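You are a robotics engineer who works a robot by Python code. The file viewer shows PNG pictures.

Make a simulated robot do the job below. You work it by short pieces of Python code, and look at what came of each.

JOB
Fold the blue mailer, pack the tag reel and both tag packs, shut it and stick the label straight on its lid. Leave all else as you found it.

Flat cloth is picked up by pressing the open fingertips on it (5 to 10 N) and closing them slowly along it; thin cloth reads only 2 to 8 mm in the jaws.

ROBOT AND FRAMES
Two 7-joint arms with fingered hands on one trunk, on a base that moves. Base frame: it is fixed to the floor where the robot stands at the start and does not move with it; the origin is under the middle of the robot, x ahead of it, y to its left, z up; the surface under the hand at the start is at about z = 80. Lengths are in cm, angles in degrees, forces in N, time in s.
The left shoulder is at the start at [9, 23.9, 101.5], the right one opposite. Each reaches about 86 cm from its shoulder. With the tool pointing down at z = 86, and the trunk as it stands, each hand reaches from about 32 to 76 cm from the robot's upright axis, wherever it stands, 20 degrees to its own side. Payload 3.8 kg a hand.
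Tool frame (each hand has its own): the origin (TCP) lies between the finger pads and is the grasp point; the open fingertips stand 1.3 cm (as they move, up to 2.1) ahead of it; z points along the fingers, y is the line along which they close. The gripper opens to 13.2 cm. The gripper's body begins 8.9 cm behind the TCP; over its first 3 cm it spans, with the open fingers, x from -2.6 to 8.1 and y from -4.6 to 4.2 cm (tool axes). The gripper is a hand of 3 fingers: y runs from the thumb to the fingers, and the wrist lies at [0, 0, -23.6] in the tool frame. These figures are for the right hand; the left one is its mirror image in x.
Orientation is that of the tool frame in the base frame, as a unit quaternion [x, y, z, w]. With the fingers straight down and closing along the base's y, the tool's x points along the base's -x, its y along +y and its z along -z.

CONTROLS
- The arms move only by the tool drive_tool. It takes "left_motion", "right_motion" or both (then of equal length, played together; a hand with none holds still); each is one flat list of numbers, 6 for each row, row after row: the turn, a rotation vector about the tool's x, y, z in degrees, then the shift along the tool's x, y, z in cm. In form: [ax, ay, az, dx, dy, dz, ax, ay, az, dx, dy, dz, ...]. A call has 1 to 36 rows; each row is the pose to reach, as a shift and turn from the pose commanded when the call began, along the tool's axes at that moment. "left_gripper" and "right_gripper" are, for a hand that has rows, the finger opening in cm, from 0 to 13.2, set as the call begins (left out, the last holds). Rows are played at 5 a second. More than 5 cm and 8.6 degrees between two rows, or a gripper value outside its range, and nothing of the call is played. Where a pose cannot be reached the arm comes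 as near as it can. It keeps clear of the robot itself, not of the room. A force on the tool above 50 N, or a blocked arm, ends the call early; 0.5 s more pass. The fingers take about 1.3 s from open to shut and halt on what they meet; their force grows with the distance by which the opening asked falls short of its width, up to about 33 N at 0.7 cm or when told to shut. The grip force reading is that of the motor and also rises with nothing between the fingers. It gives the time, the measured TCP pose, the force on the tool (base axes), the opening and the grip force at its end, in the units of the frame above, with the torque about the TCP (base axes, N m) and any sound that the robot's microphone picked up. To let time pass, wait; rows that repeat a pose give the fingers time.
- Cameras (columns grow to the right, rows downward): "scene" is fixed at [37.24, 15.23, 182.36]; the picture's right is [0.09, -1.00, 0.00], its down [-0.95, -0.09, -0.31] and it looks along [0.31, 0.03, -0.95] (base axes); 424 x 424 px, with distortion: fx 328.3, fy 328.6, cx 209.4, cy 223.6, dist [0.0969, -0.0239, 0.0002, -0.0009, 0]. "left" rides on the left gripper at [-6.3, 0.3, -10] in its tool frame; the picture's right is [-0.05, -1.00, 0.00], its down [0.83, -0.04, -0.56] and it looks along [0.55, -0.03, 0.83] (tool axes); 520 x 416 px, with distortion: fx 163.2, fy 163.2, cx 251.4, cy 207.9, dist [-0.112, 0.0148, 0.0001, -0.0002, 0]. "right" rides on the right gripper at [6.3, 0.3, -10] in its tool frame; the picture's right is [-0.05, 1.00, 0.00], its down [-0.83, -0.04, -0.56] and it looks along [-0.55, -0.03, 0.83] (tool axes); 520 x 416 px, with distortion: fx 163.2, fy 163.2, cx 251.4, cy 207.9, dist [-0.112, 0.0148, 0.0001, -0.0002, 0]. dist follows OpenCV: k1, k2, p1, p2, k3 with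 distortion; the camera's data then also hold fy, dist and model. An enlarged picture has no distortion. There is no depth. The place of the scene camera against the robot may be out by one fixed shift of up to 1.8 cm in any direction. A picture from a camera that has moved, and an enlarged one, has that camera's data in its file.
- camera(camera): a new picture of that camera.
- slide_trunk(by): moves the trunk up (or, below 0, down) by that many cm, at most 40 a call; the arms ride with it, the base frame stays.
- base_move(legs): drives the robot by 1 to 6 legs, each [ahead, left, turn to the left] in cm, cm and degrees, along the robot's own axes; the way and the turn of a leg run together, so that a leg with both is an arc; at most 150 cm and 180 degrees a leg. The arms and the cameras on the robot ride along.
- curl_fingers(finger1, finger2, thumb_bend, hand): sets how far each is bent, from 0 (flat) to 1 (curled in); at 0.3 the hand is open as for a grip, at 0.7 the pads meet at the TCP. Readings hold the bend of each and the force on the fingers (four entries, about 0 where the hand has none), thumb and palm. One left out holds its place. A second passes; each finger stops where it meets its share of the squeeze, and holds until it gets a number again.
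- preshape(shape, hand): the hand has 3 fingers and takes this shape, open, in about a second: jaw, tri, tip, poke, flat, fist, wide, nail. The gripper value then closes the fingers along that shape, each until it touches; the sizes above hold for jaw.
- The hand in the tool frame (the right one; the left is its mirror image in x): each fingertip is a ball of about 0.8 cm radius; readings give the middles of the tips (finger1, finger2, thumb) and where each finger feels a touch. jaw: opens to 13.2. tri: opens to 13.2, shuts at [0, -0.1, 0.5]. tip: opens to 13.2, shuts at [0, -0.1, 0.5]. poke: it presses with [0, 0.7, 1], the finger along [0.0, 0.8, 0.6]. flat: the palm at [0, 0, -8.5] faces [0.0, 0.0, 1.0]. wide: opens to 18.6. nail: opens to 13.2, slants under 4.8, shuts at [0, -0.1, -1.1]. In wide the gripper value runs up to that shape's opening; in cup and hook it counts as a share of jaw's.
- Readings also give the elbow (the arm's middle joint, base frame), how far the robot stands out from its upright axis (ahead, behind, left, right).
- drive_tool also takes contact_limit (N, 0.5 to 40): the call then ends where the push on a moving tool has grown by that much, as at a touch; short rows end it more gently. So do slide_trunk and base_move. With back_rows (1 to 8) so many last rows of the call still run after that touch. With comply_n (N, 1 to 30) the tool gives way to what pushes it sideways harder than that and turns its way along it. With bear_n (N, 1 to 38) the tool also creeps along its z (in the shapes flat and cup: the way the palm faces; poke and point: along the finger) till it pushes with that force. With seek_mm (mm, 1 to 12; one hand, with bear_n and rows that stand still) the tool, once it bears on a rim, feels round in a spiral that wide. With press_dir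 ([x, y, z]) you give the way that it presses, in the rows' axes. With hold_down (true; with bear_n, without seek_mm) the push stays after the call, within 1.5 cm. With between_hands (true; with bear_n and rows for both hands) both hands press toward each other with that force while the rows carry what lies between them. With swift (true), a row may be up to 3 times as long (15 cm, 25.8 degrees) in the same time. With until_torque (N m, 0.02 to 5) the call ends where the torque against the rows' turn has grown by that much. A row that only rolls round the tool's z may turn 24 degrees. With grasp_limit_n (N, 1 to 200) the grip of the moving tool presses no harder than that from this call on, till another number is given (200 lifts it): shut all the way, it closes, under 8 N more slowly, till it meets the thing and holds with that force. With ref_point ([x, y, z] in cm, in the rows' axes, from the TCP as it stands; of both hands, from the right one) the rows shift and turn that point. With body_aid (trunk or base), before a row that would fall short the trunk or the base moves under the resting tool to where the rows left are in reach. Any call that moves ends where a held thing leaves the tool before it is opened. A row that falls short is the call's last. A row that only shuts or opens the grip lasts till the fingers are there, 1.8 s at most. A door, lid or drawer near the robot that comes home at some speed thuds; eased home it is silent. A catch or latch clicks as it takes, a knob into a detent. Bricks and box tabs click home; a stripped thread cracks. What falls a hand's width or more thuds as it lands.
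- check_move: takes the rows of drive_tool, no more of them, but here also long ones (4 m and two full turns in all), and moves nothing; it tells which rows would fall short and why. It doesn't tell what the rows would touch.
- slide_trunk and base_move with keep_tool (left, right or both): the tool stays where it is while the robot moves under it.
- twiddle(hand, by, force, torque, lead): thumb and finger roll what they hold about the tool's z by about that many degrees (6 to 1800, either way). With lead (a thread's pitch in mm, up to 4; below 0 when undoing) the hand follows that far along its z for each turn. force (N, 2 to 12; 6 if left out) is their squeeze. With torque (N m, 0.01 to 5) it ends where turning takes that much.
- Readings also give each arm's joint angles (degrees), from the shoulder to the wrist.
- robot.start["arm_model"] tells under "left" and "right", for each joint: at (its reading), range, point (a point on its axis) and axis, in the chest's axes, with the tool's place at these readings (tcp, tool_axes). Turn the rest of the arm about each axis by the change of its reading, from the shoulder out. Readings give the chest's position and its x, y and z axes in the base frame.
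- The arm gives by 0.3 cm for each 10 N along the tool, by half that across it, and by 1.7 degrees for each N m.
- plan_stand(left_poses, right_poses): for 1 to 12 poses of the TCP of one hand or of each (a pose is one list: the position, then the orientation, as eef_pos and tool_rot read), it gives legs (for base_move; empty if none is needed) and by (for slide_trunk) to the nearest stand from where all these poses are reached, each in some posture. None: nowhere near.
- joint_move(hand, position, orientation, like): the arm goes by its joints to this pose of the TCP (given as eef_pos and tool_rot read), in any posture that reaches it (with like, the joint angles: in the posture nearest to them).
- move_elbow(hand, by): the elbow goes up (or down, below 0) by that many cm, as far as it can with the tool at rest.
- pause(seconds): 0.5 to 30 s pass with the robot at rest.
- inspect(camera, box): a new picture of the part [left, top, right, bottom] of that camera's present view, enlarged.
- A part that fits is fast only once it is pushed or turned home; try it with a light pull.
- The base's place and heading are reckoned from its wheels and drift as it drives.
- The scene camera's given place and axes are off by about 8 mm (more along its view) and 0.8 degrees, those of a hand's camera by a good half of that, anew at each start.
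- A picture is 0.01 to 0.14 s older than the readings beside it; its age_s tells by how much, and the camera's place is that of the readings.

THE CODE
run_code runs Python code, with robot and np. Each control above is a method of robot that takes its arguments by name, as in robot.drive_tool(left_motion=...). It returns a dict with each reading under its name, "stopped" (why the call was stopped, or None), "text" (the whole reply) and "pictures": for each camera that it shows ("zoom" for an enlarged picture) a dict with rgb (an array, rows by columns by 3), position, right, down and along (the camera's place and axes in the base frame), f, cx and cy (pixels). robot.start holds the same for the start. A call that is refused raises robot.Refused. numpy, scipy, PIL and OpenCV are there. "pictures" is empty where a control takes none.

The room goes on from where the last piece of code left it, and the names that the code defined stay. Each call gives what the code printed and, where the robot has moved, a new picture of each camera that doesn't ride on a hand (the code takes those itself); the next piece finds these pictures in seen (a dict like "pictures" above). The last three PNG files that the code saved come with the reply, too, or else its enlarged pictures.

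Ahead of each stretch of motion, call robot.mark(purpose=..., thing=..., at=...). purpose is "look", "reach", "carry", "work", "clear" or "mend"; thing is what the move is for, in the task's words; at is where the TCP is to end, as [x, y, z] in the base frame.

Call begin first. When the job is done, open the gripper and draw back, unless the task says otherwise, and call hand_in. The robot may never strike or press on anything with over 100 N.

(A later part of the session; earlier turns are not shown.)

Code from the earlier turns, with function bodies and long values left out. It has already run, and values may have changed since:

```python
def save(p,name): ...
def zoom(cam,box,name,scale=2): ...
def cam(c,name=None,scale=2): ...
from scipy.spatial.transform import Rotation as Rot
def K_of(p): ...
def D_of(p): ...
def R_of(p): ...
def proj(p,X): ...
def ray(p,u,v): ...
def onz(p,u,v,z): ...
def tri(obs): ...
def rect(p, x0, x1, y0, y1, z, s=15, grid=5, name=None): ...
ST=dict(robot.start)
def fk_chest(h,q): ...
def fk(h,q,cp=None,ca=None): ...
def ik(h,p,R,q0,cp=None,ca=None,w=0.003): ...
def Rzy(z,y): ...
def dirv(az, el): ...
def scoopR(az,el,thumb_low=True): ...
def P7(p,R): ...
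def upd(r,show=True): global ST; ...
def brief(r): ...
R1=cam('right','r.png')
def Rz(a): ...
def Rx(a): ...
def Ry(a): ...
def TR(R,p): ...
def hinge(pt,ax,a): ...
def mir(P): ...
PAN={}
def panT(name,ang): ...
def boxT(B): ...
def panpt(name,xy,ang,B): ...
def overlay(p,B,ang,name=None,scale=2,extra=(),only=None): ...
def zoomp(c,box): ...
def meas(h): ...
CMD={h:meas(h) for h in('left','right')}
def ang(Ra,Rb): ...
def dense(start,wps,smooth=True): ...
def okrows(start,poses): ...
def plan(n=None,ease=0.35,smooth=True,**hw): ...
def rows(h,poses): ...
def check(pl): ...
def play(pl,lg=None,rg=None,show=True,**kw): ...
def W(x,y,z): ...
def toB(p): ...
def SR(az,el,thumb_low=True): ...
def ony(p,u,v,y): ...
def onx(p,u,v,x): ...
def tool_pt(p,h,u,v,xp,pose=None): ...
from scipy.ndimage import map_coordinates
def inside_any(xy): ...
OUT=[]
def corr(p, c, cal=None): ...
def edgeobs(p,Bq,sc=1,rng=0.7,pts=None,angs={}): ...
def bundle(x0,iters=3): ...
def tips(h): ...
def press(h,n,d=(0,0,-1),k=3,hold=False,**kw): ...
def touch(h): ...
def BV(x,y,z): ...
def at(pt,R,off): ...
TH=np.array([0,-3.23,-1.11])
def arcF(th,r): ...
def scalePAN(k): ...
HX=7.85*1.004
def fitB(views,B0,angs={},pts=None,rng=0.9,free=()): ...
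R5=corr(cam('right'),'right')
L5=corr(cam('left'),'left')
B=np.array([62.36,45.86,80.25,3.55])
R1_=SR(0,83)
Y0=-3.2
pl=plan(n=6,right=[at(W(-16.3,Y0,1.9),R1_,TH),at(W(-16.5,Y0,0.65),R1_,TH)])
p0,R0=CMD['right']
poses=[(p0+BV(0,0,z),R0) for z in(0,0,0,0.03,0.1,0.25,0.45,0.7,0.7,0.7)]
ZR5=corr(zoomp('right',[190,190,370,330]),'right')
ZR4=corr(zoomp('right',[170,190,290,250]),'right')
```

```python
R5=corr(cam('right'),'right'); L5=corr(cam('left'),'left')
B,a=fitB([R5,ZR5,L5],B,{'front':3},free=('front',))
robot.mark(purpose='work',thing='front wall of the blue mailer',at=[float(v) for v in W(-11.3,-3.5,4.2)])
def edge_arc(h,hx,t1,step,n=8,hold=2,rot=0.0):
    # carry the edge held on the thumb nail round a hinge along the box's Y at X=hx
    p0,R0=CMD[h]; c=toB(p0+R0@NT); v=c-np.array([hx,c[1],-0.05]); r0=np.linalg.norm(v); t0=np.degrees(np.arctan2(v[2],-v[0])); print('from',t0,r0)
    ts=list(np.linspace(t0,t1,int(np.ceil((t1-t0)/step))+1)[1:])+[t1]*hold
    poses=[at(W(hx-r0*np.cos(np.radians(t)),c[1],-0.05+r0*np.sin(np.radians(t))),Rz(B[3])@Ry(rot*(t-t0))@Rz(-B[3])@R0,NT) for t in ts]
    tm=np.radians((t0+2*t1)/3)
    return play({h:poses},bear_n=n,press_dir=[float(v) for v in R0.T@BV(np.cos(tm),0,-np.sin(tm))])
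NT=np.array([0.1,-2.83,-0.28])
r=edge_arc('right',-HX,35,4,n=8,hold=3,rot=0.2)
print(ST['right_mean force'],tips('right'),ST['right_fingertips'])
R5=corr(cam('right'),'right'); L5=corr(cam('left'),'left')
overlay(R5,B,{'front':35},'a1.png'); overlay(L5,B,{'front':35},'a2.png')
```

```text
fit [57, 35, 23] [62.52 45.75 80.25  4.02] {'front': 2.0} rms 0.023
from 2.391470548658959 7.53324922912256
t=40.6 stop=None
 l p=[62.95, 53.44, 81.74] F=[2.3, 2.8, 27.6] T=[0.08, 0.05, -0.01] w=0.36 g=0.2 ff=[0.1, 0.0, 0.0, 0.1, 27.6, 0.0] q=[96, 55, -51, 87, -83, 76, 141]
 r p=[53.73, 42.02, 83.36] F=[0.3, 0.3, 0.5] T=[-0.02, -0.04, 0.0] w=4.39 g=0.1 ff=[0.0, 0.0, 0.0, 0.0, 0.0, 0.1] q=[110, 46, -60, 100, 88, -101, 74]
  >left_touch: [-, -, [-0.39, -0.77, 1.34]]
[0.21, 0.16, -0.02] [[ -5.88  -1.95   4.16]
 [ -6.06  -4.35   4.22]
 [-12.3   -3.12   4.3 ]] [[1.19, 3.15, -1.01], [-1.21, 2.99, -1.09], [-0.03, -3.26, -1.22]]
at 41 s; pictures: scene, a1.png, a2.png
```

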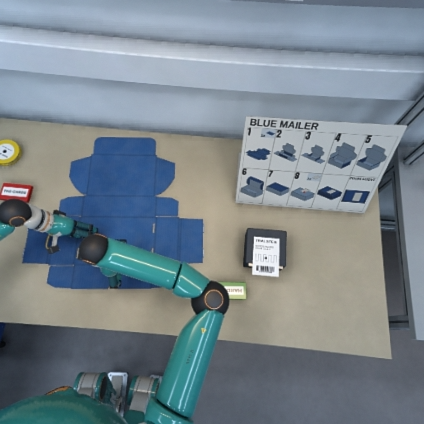

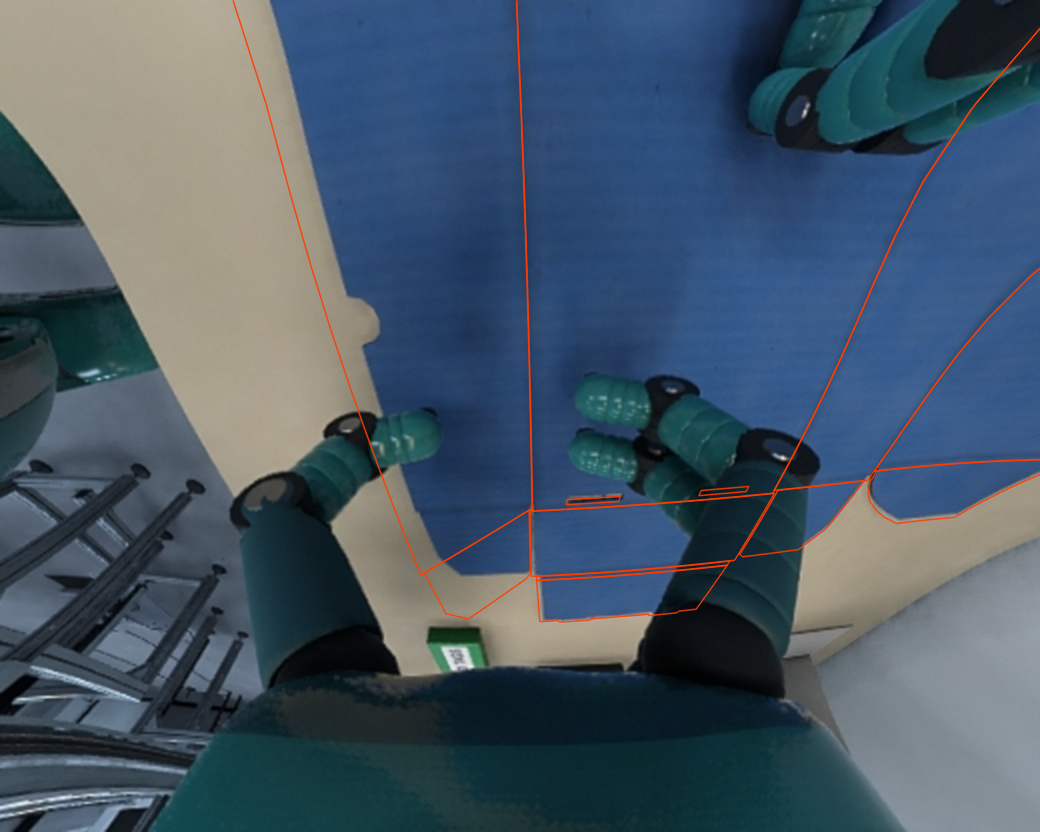

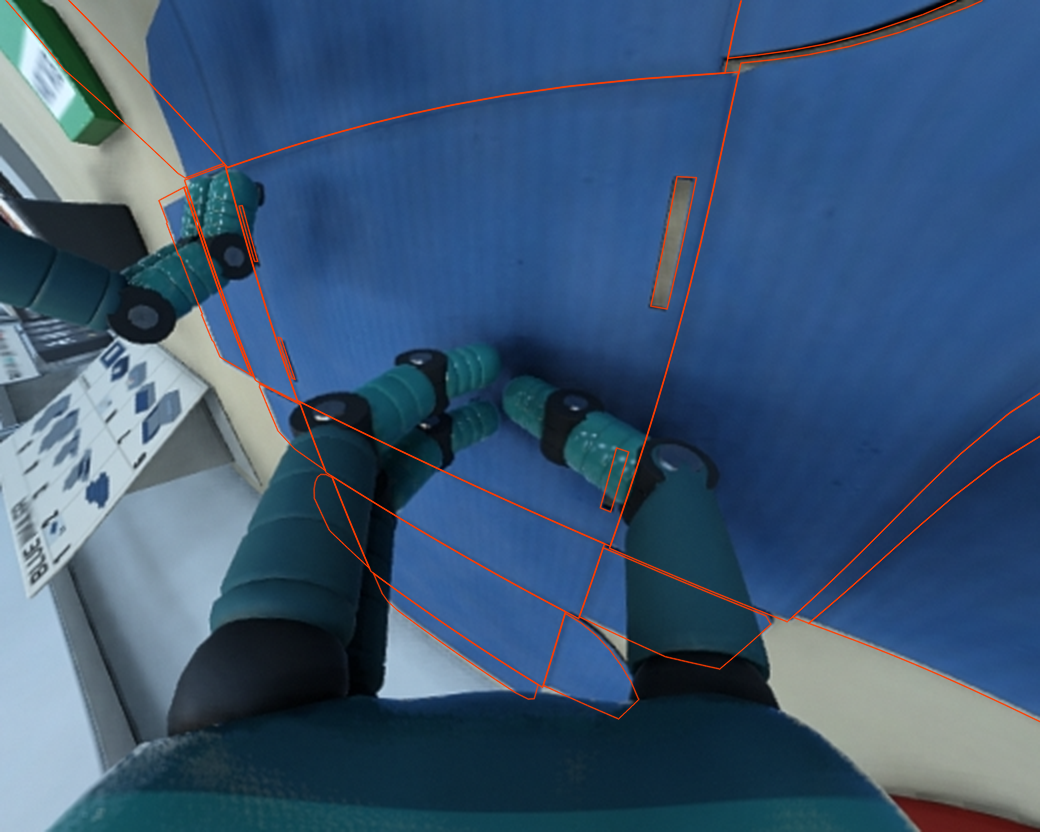

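```python
B,a=fitB([R5,L5],B,{'front':0},free=('front',))
st0=(np.array(robot.start['right_eef_pos']),Rot.from_quat(robot.start['right_tool_rot']).as_matrix())
R0c=corr(R0_ if 'R0_' in globals() else R1,'right')
pose1=(np.array([47.88,49.5,98.31]),Rot.from_quat([0.001,1,0,0]).as_matrix())
for n,(u,v),x in(('thumb PIP',(282,484),1.0),('thumb DIP',(303,425),.9),('f PIP',(754,441),2.2),('f DIP',(724,379),2.1)):
    print(n,tool_pt(R0c,'right',u/2,v/2,x,pose1))
# table edge
for u,v in((20,30),(100,210),(200,400)): print(onz(R5,u/2,v/2,80))
CMD['left']=meas('left'); CMD['right']=meas('right')
Rv=SR(-90,90)
pl=plan(left=[(W(1.2,6,4.5),SR(-90,72)),(W(1.5,4,2.6),Rv)],right=[at(W(-14,-6,5),SR(0,82),TH),at(W(-17,-8.5,3),SR(12,66),TH)])
check(pl)
```

```text
fit [58, 35] [62.57 45.81 80.25  4.76] {'front': -0.4} rms 0.064
thumb PIP [ 1.   -5.61 -4.64]
thumb DIP [ 0.9  -6.62 -1.74]
f PIP [ 2.2   5.72 -5.07]
f DIP [ 2.1   6.78 -2.04]
[38.43 54.11 80.  ]
[36.92 49.8  80.  ]
[37.32 40.61 80.  ]
check: 5 rows; every row is in reach
left fingertips at the last pose, as now bent (base frame): [[62.5, 48.7, 80.6], [64.9, 48.9, 80.6], [63.5, 50.5, 80.9]]
right fingertips at the last pose, as now bent (base frame): [[51.6, 38.7, 85.7], [52.2, 36.3, 85.8], [46.4, 35.8, 83.4]]
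at 41 s; pictures: scene
```

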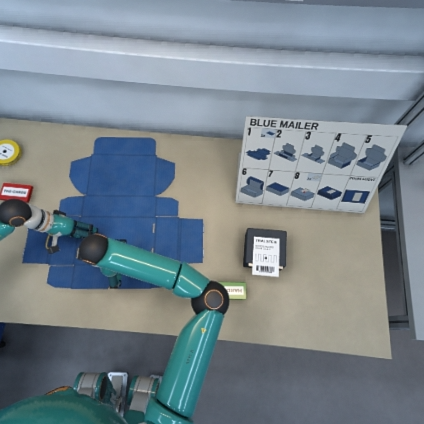

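```python
robot.mark(purpose='mend',thing='blue mailer',at=[float(v) for v in W(1.5,4,1.3)])
pl=plan(n=10,left=[(W(1.2,6.3,5),SR(-90,72)),(W(1.5,4,3.2),Rv)],right=[at(W(-14,-6,5),SR(0,82),TH),at(W(-17,-8.5,3),SR(10,68),TH)])
r=play(pl,lg=13.2)
print(tips('left'),tips('right'))
```

```text
t=43.7 stop=None
 l p=[63.7, 49.78, 81.65] F=[0.4, 0.1, 0.2] T=[0.01, 0.01, -0.04] w=13.11 g=0.1 ff=[0.0, 0.1, 0.0, 0.1, 0.0, 0.1] q=[115, 36, -67, 70, -93, 97, 154]
 r p=[49.66, 36.9, 83.42] F=[-0.3, -0.2, -0.2] T=[0.01, -0.03, -0.01] w=4.39 g=0.0 ff=[0.0, 0.0, 0.0, 0.1, 0.1, 0.0] q=[102, 62, -58, 134, 72, -94, 78]
   left err [-0.03 -0.14 -1.8 ] 1.3
   right err [ 0.03  0.1  -0.01] 0.5
[[ 0.27 -3.54  0.79]
 [ 2.72 -3.56  0.76]
 [ 1.37 11.4   1.09]] [[-11.29  -6.21   5.27]
 [-11.06  -8.6    5.29]
 [-17.03  -8.42   3.1 ]]
at 44 s; pictures: scene
```

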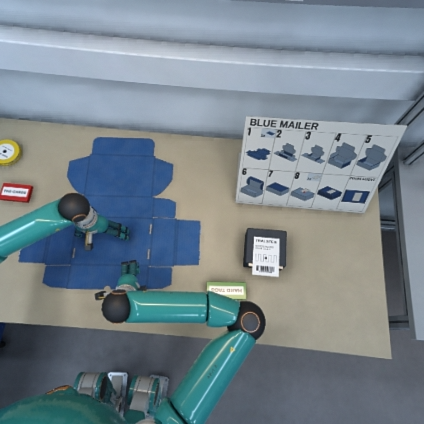

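```python
CMD['left']=meas('left')
def look(angs={},free=(),B0=None,names=('a1.png','a2.png'),fit=True,rng=0.9):
    global B,VL,VR
    VR=corr(cam('right'),'right'); VL=corr(cam('left'),'left'); a=angs
    if fit: B,a=fitB([VR,VL],B if B0 is None else B0,angs,free=free,rng=rng)
    overlay(VR,B,a,names[0]); overlay(VL,B,a,names[1]); return a
look(B0=B+[0,0.8,0,0],rng=1.2)
```

```text
fit [49, 36] [62.35 46.88 80.25  3.68] {} rms 0.05
at 44 s; pictures: a1.png, a2.png
```

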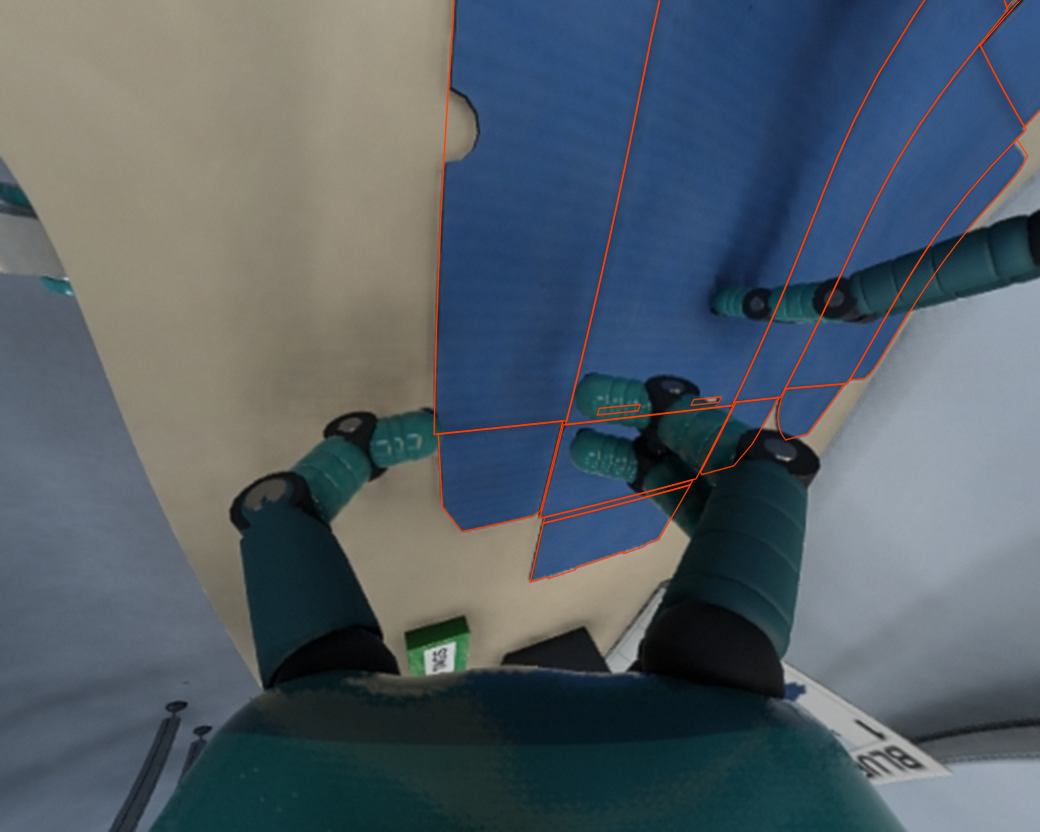

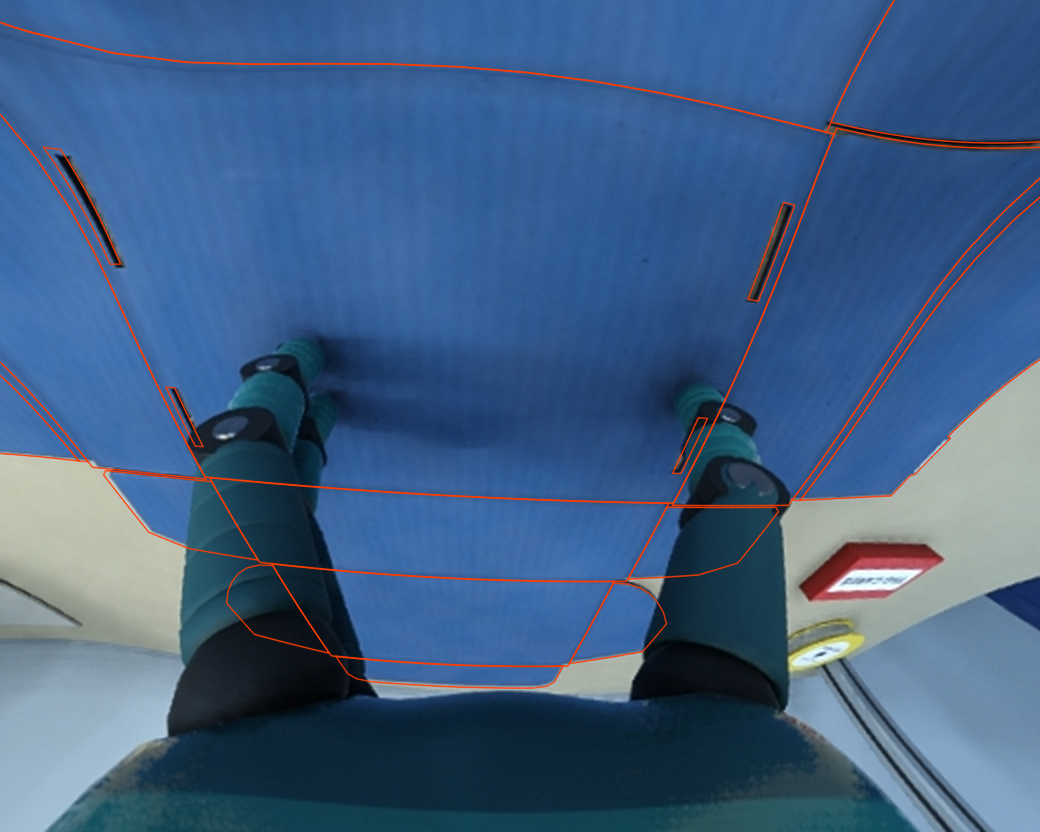

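```python
E=np.array([onz(VR,u/2,v/2,80) for u,v in((130,432),(200,578),(80,302))]); print(E)
p0,R0=CMD['left']
Rl=Rzy([0,0,-1],R0[:,1]); Rl=Rz(B[3])@Rx(-0.5)@Rz(-B[3])@Rl
pl={'left':[(p0+[0,0,-0.1],Rl)]*4+[(p0+[0,0,-0.1],Rz(-a)@Rl) for a in(1,2.4,3.6,3.6)]}
r=play(pl,bear_n=6,hold_down=True,press_dir=[float(v) for v in R0.T@[0,0,-1]])
print(tips('left'))
look(B0=B+[0.1,0,0,-3.6])
```

```text
[[35.82 34.4  80.  ]
 [35.87 25.28 80.  ]
 [35.84 39.28 80.  ]]
t=45.5 stop=None
 l p=[63.67, 49.84, 81.34] F=[-0.8, 0.6, 6.0] T=[0.04, -0.02, 0.31] w=13.16 g=0.1 ff=[1.3, 1.7, 0.1, 0.0, 3.1, 0.0] q=[115, 37, -67, 72, -94, 96, 152]
 r p=[49.62, 36.9, 83.43] F=[0.2, 0.3, -0.2] T=[0.0, -0.01, 0.02] w=4.39 g=0.1 ff=[0.1, 0.1, 0.0, 0.1, 0.0, 0.0] q=[102, 62, -58, 134, 72, -94, 78]
  >left_touch: [[-1.2, 7.41, 1.22], [1.1, 7.52, 1.16], [0.01, -7.66, 1.07]]
[[ 0.1  -4.54  0.63]
 [ 2.54 -4.71  0.71]
 [ 1.72 10.54  0.66]]
fit [50, 35] [62.37 46.9  80.25  3.57] {} rms 0.036
at 46 s; pictures: scene, a1.png, a2.png
```

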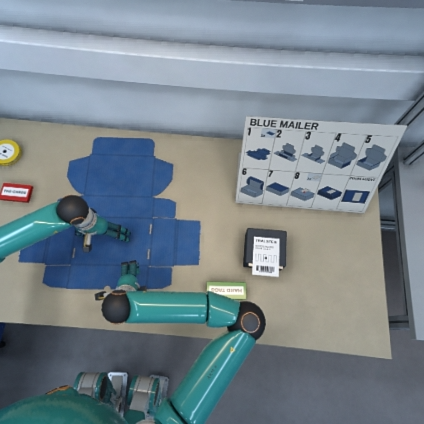

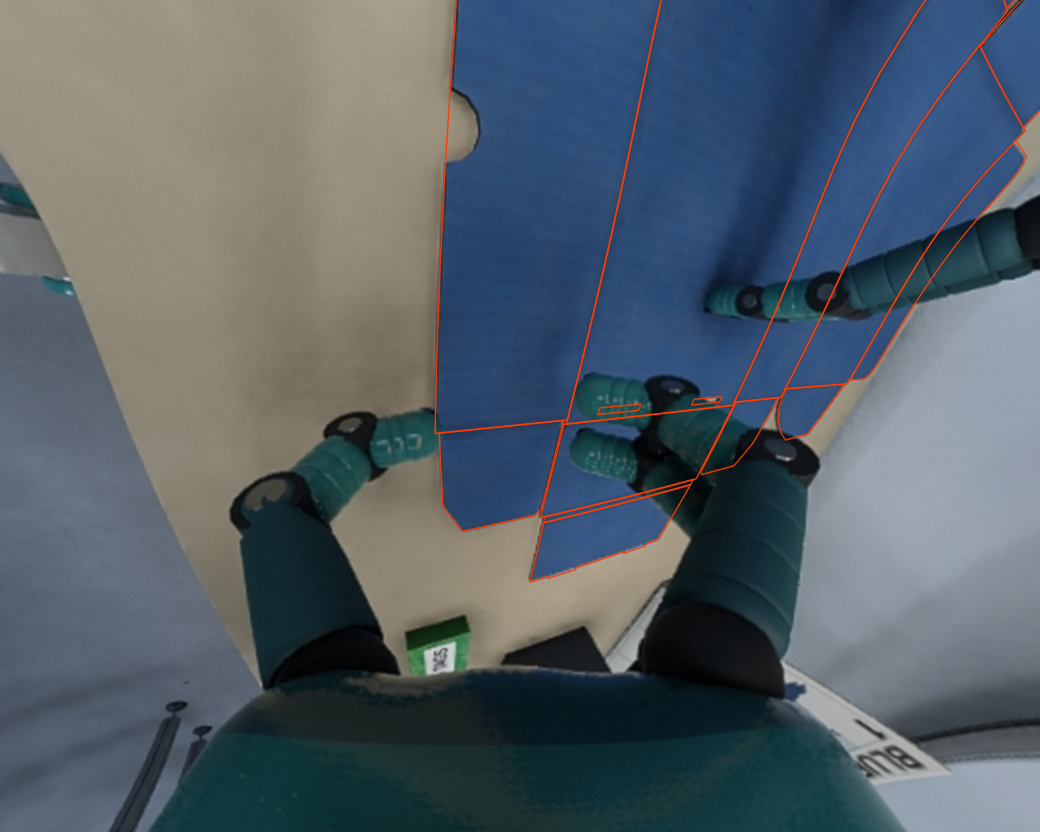

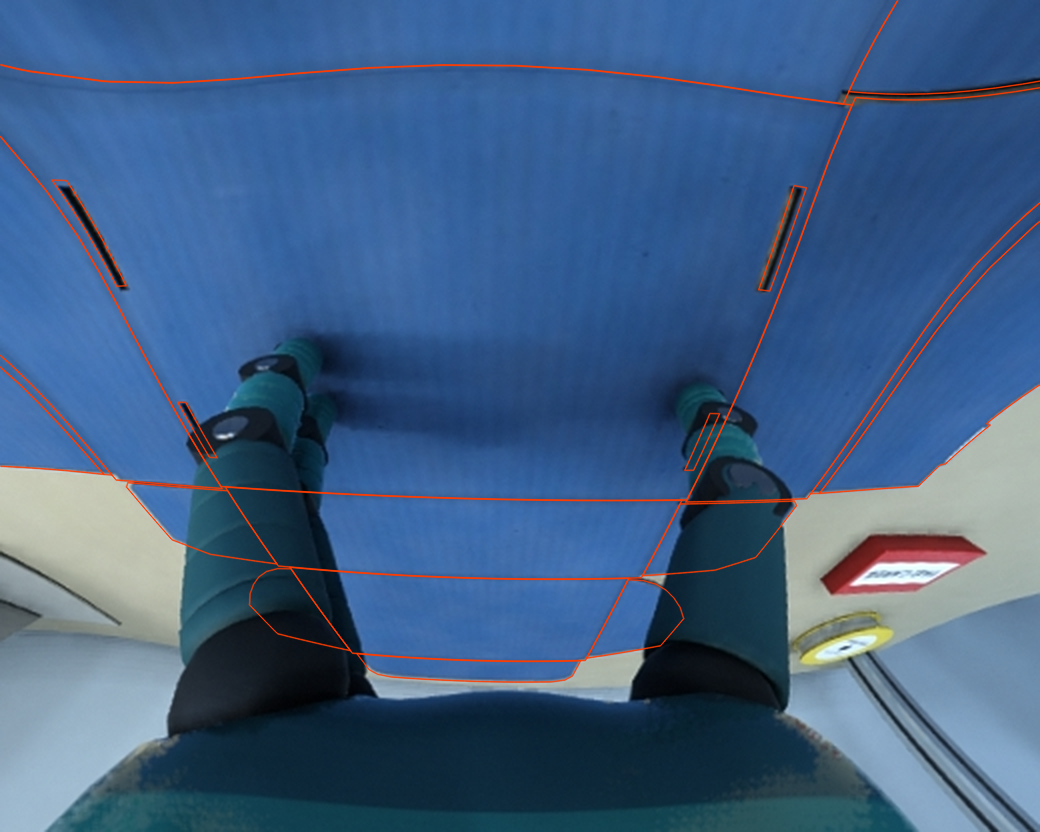

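```python
robot.mark(purpose='mend',thing='blue mailer',at=[49.7,50.3,81.3])
def sync(*hs):
    for h in hs or ('left','right'): CMD[h]=meas(h)
r=upd(robot.base_move(legs=[[-14,0.5,0]])); sync(); print(ST['robot x, y, heading'])
look(B0=B+[-14,0.5,0,0],rng=1.5)
print(tips('right'),tips('left'))
```

```text
t=47.1 stop=None
 l p=[49.72, 50.1, 81.54] F=[-1.3, 1.3, 8.1] T=[0.08, 0.01, -0.02] w=13.1 g=0.0 ff=[1.2, 1.7, 0.0, 0.0, 4.2, 0.0] q=[115, 37, -67, 72, -94, 96, 151]
 r p=[35.85, 37.19, 83.54] F=[-0.3, 0.3, -0.3] T=[0.0, -0.04, 0.04] w=4.39 g=0.0 ff=[0.1, 0.0, 0.0, 0.1, 0.0, 0.1] q=[102, 62, -58, 134, 72, -94, 78]
  >left_touch: [[-1.2, 7.34, 1.23], [1.07, 7.41, 1.23], [-0.01, -7.53, 1.07]]
[-9.71, 47.36, 0.2]
fit [52, 44] [55.08 46.81 80.25  5.78] {} rms 0.065
[[-17.76  -6.08   5.39]
 [-17.58  -8.47   5.41]
 [-23.54  -8.19   3.22]] [[-6.78 -3.41  0.8 ]
 [-4.4  -3.64  0.84]
 [-4.43 11.29  0.79]]
at 47 s; pictures: scene, a1.png, a2.png
```

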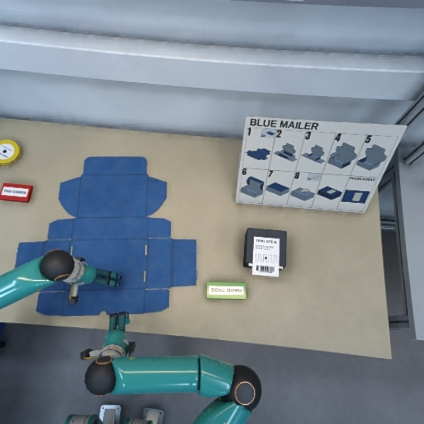

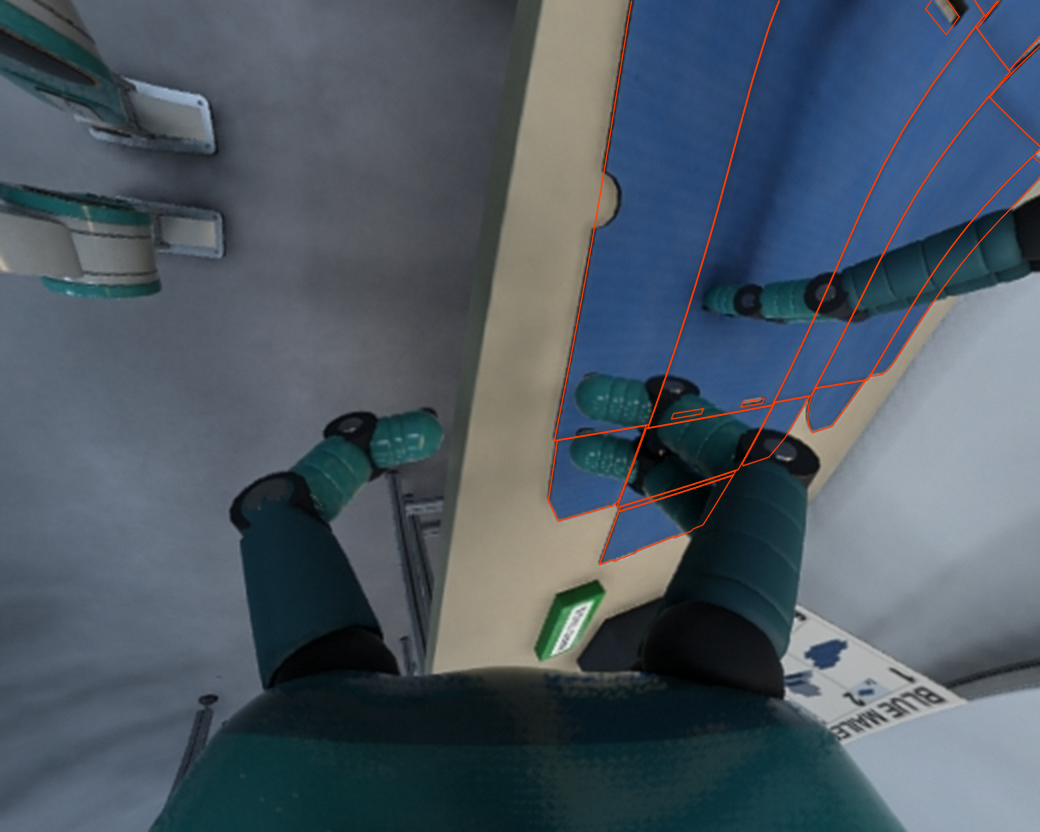

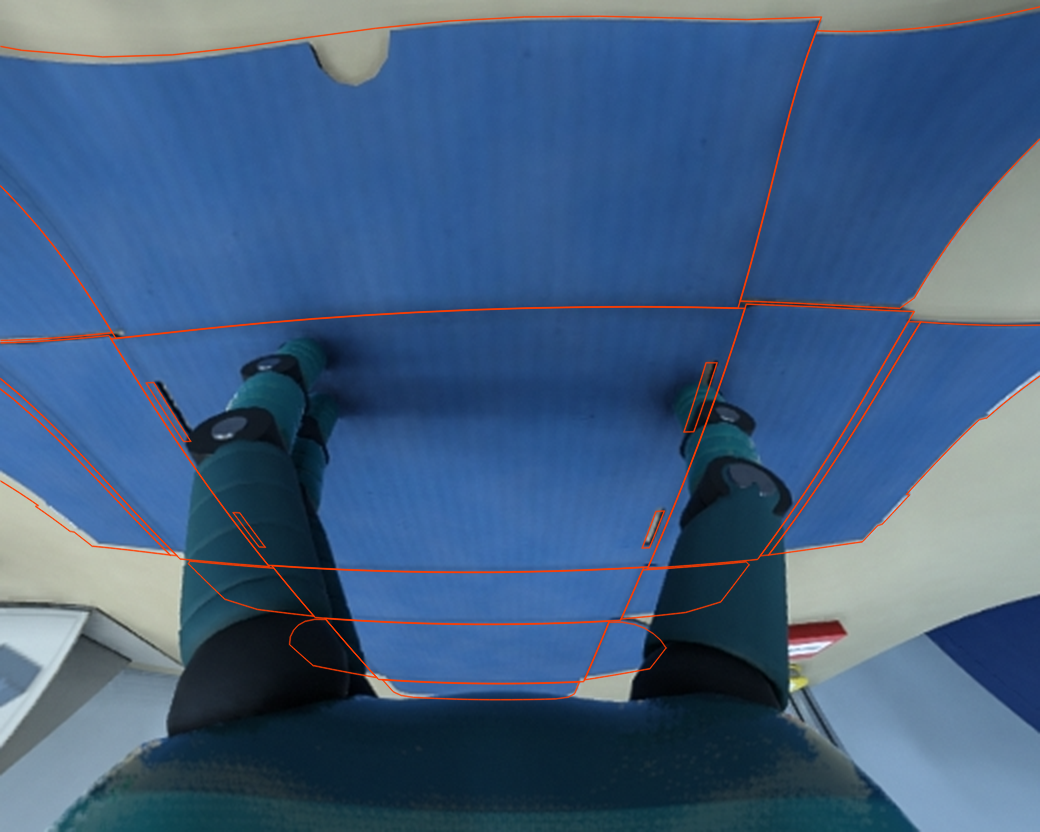

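```python
E=np.array([onz(VR,u/2,v/2,80) for u,v in((490,300),(448,540),(527,100))]); print(E)
robot.mark(purpose='mend',thing='blue mailer',at=[49.3,50.8,81.4])
Rl=Rz(B[3])@Rx(-0.5)@Rz(-B[3])@SR(-90,90)
p0,R0=CMD['left']
pl=plan(n=7,left=[(p0+[0.6,0,2.2],R0),(W(1.0,3.5,3.6),Rl),(W(2.0,3.5,2.3),Rl)])
r=play(pl); sync('left')
r=press('left',9,k=4,show=False); print(ST['left_force'],tips('left'))
p0,R0=CMD['left']
n=14; u=np.arange(1,n+1)/n; u=0.5*u+0.5*u*u*(3-2*u)
pl={'left':[(p0+np.array([-7.4,0.2,0])*t,Rz(-4*t)@R0) for t in list(u)+[1]]}
r=play(pl,bear_n=9,hold_down=True,press_dir=[float(v) for v in R0.T@[0,0,-1]])
look(B0=B+[-7,0,0,-3],rng=1.5)
print(tips('right'),tips('left'))
```

```text
[[35.9  40.62 80.  ]
 [35.57 25.75 80.  ]
 [36.01 47.93 80.  ]]
t=48.9 stop=None
 l p=[56.63, 50.7, 82.42] F=[-0.2, 0.2, -1.0] T=[0.01, -0.01, -0.01] w=13.17 g=0.0 ff=[0.1, 0.0, 0.0, 0.1, 0.0, 0.0] q=[120, 27, -68, 42, -95, 95, 137]
 r p=[35.87, 37.19, 83.51] F=[-0.8, 0.0, 0.1] T=[0.02, 0.0, -0.01] w=4.39 g=0.1 ff=[0.0, 0.1, 0.0, 0.0, 0.0, 0.0] q=[102, 62, -58, 134, 72, -94, 78]
   left err [-0.09  0.2  -0.13] 0.2
[1.1, -0.1, 9.5] [[ 0.84 -3.88  0.63]
 [ 3.26 -3.87  0.49]
 [ 1.99 11.22  0.6 ]]
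t=53.7 stop=None
 l p=[49.52, 50.87, 81.42] F=[3.4, 0.1, 9.8] T=[0.16, 0.0, -0.03] w=13.13 g=0.0 ff=[2.6, 0.9, 0.0, 0.0, 5.2, 0.1] q=[114, 38, -67, 74, -94, 96, 152]
 r p=[35.84, 37.18, 83.52] F=[-0.6, -0.6, 0.5] T=[-0.01, 0.0, 0.0] w=4.39 g=0.1 ff=[0.0, 0.0, 0.1, 0.0, 0.0, 0.1] q=[102, 62, -58, 134, 72, -94, 78]
  >left_touch: [[-1.21, 7.45, 1.18], [1.15, 7.33, 1.2], [-0.01, -7.46, 1.13]]
fit [0, 4] [50.52 46.69 80.25  4.69] {} rms 0.006
[[-13.09  -6.67   5.37]
 [-12.86  -9.07   5.39]
 [-18.83  -8.89   3.2 ]] [[-2.19 -3.01  0.6 ]
 [ 0.22 -3.08  0.77]
 [-0.24 11.72  0.71]]
at 54 s; pictures: scene, a1.png, a2.png
```

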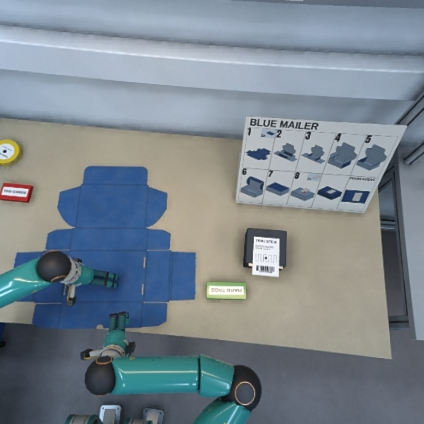

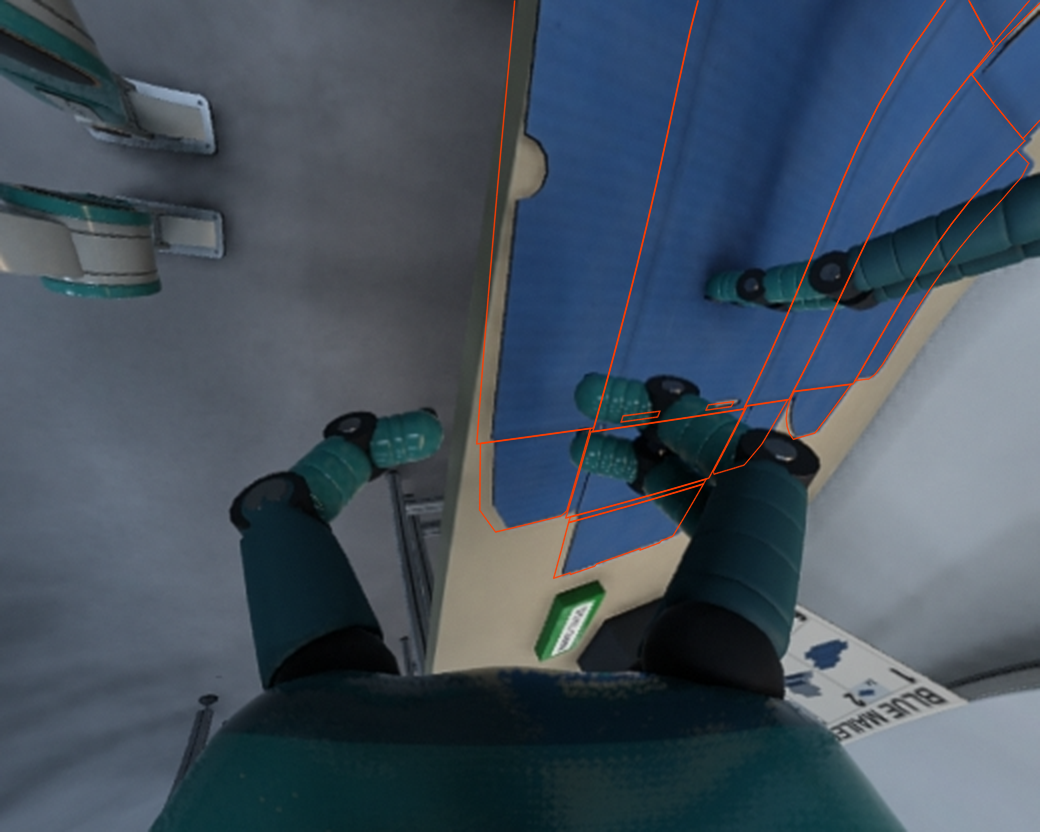

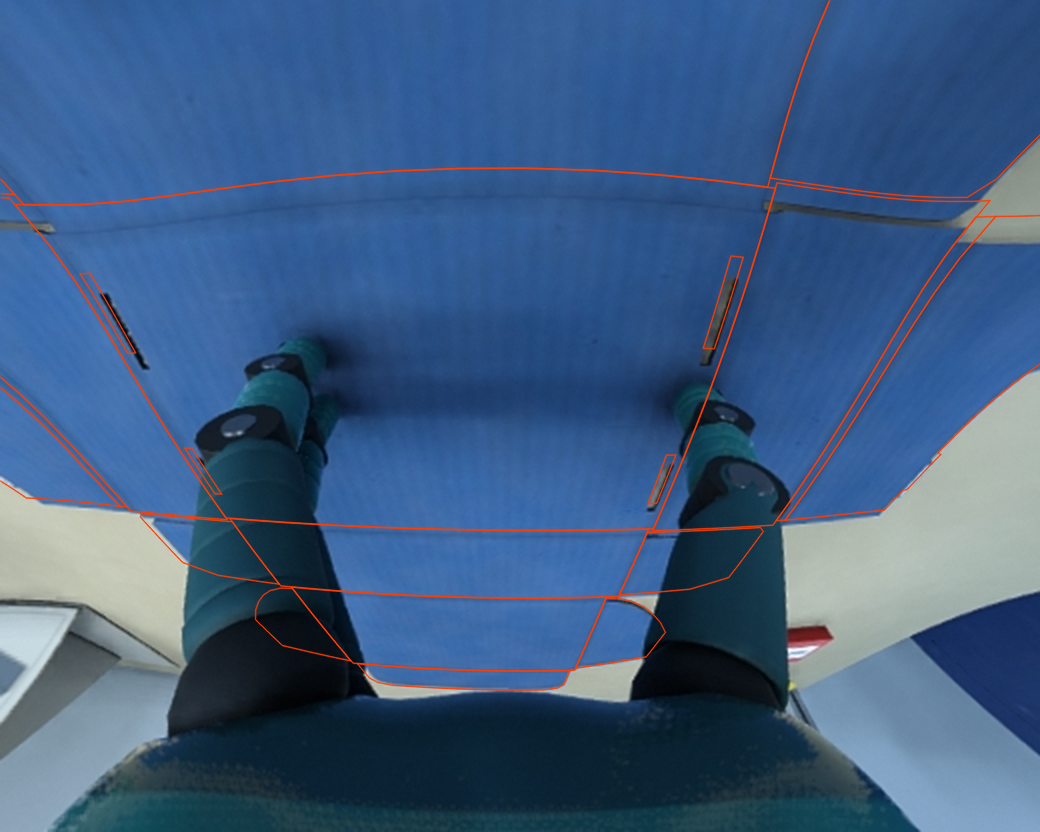

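```python
look(B0=np.array([51.3,46.8,80.25,4.3]),rng=0.8)
print([W(-15.31,y,0) for y in(-12,-9,0,12)]); print(tips('left'))
```

```text
fit [56, 38] [51.29 46.79 80.25  4.94] {} rms 0.059
[array([37.07, 33.52, 80.25]), array([36.81, 36.51, 80.25]), array([36.04, 45.48, 80.25]), array([35.  , 57.43, 80.25])]
[[-2.98 -3.04  0.6 ]
 [-0.57 -3.12  0.77]
 [-0.97 11.68  0.71]]
at 54 s; pictures: a1.png, a2.png
```

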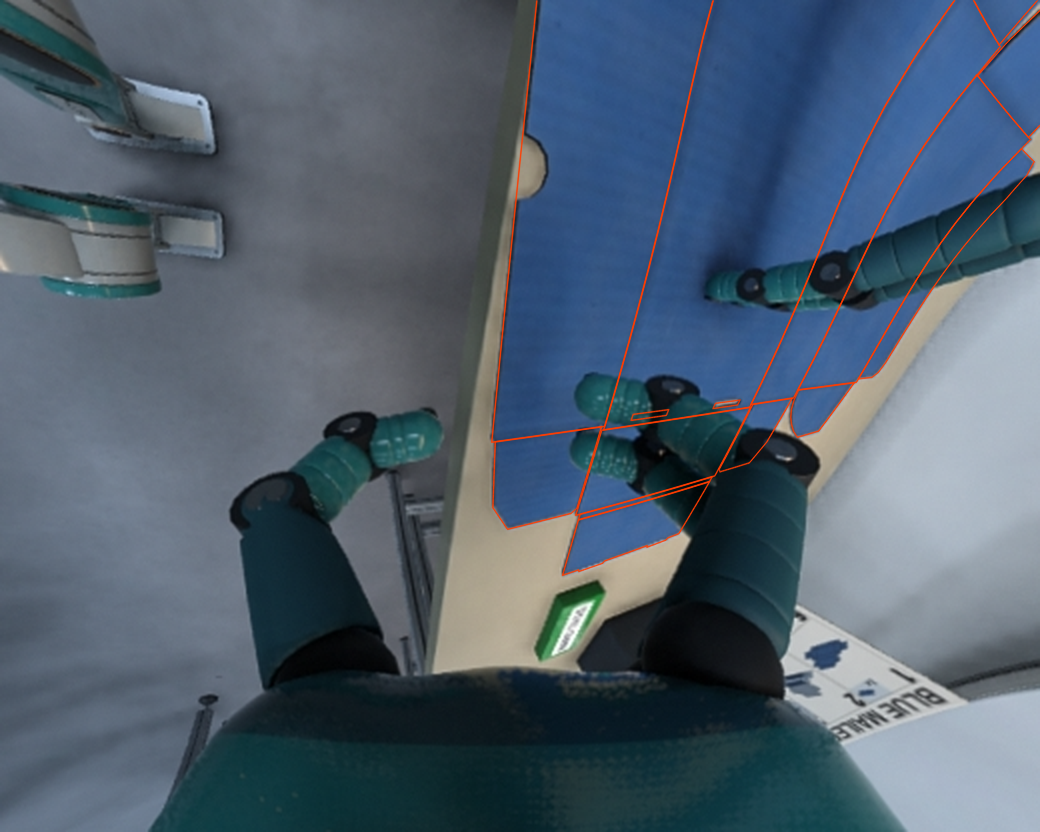

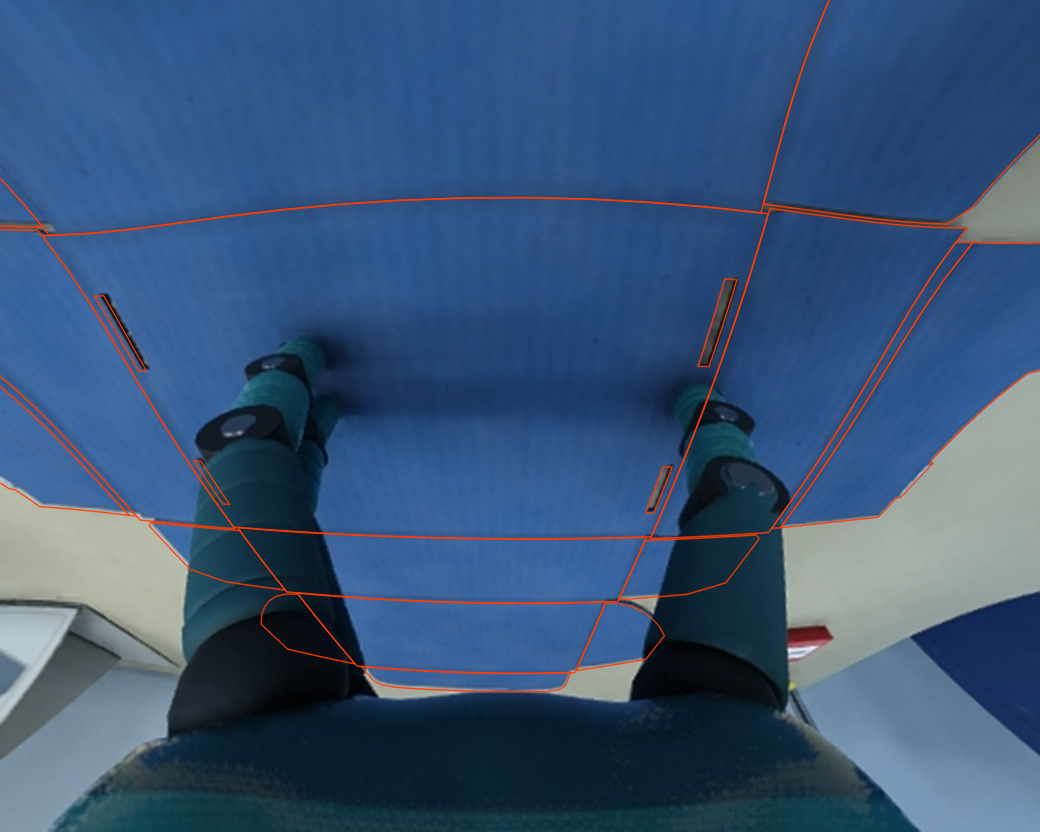

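```python
robot.mark(purpose='mend',thing='blue mailer',at=[50.0,50.6,81.4])
sync('left'); Rl=Rz(B[3])@Rx(-0.5)@Rz(-B[3])@SR(-90,90)
p0,R0=CMD['left']
pl=plan(n=6,left=[(p0+[0.5,0,2.2],R0),(W(3.8,3.5,3.6),Rl),(W(4.8,3.5,2.3),Rl)])
r=play(pl,show=False); sync('left')
r=press('left',9,k=4,show=False); print(ST['left_force'],tips('left'))
p0,R0=CMD['left']
n=8; u=np.arange(1,n+1)/n; u=0.5*u+0.5*u*u*(3-2*u)
pl={'left':[(p0+np.array([-5.8,0,0])*t,Rz(-4*t)@R0) for t in list(u)+[1]]}
r=play(pl,bear_n=9,hold_down=True,press_dir=[float(v) for v in R0.T@[0,0,-1]])
def edgeobs(p,Bq,sc=1,rng=0.7,pts=None,angs={}):
    im=p['rgb'].astype(float); bl=im[...,2]-im[...,0]; gr=im[...,2]-im[...,1]; H,Wd=bl.shape; o=[]
    Ts={k:boxT(Bq)@panT(k,angs) for k in PAN}
    for k,x,n in (pts or OUT):
        T=Ts[k]
        ts=np.linspace(-rng,rng,57); X=(np.c_[(x*sc)[None]+ts[:,None]*n,np.zeros(57),np.ones(57)]@T.T)[:,:3]
        Xc=(X-p['position'])@R_of(p).T
        if Xc[:,2].min()<1 or (np.hypot(Xc[:,0],Xc[:,1])/Xc[:,2]).max()>2.2: continue
        uv=proj(p,X)
        if uv.min()<2 or uv[:,0].max()>Wd-3 or uv[:,1].max()>H-3 or np.linalg.norm(uv[0]-uv[-1])<4: continue
        b=map_coordinates(bl,uv[:,::-1].T,order=1); g=map_coordinates(gr,uv[:,::-1].T,order=1); rr=map_coordinates(im[...,0],uv[:,::-1].T,order=1)
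        if b[:6].min()<35 or g[:6].min()<18 or b[-6:].max()>18 or rr[-6:].min()<65: continue
        th=(b[:6].mean()+b[-6:].mean())/2; i=np.argmax(b<th); f=(b[i-1]-th)/(b[i-1]-b[i])
        o.append((k,x,n,uv[i-1]+(uv[i]-uv[i-1])*f))
    return o
look(B0=B+[-3,0,0,-1],rng=1.5); look(rng=0.7)
print([W(-15.31,y,0) for y in(-12,-9,0,12)]); print(tips('left'))
```

```text
[0.1, -0.5, 9.0] [[ 3.28 -3.88  0.7 ]
 [ 5.72 -3.83  0.78]
 [ 4.59 11.13  0.78]]
t=58.7 stop=None
 l p=[49.89, 50.47, 81.6] F=[4.5, -0.1, 9.6] T=[0.26, -0.02, 0.01] w=13.18 g=0.0 ff=[1.6, 1.3, 0.0, 0.0, 6.5, 0.0] q=[115, 38, -67, 72, -94, 95, 150]
 r p=[35.84, 37.16, 83.51] F=[0.7, 0.5, 0.3] T=[0.02, 0.02, -0.02] w=4.39 g=0.1 ff=[0.1, 0.0, 0.1, 0.0, 0.0, 0.0] q=[102, 62, -58, 134, 72, -94, 78]
  >left_touch: [[-1.17, 7.37, 1.26], [1.12, 7.37, 1.2], [0.03, -7.54, 1.14]]
fit [48, 31] [48.35 46.88 80.25  4.1 ] {} rms 0.034
fit [48, 30] [48.35 46.89 80.25  4.09] {} rms 0.034
[array([33.94, 33.82, 80.25]), array([33.72, 36.82, 80.25]), array([33.08, 45.79, 80.25]), array([32.22, 57.76, 80.25])]
[[ 0.19 -3.87  0.83]
 [ 2.63 -3.94  0.93]
 [ 2.2  10.93  0.91]]
at 59 s; pictures: scene, a1.png, a2.png
```

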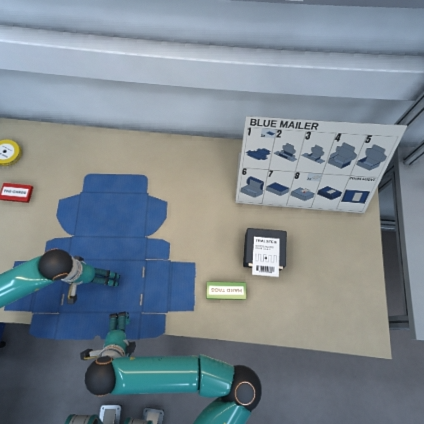

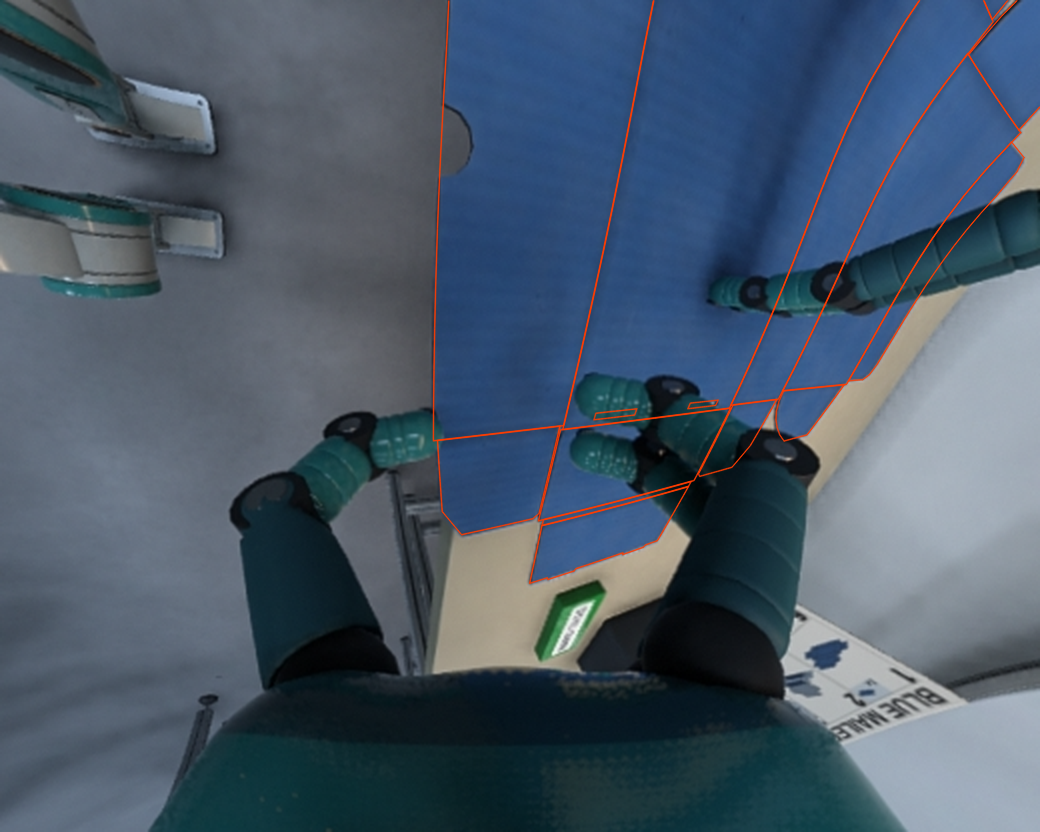

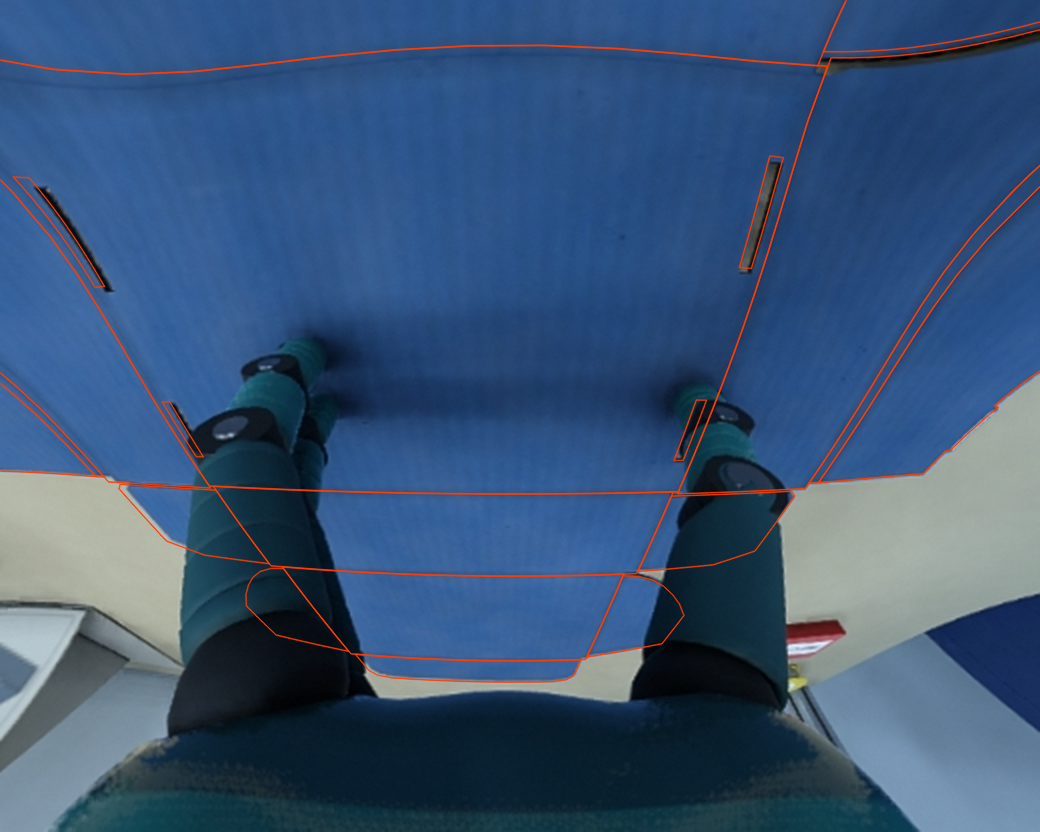

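```python
robot.mark(purpose='work',thing='front wall of the blue mailer',at=[float(v) for v in W(-3,-8.5,5)])
r=press('left',14,hold=True,k=2,show=False); print(ST['left_force'])
sync('right'); TH=np.array([0,-3.26,-1.2])
def fpt(th,r,Y,off=1.0):
    t=np.radians(th); return W(-HX-r*np.cos(t)-off*np.sin(t),Y,r*np.sin(t)-off*np.cos(t))
Rs=SR(8,60); Yf=-9.2
pl=plan(n=12,right=[at(W(-17.0,Yf,1.2),SR(8,63),TH),at(W(-16.9,Yf,-1.0),Rs,TH),at(W(-15.7,Yf,-1.45),Rs,TH),at(W(-14.6,Yf,-1.3),Rs,TH),at(fpt(10,6.5,Yf),Rs,TH),at(fpt(25,6.0,Yf),Rs,TH)])
pl['right']+=[pl['right'][-1]]*2
check(pl)
```

```text
[5.1, 0.3, 14.8]
check: 14 rows; every row is in reach
right fingertips at the last pose, as now bent (base frame): [[40.6, 39.1, 84.8], [40.9, 36.8, 84.9], [35.4, 36.8, 81.9]]
at 59 s; pictures: scene
```

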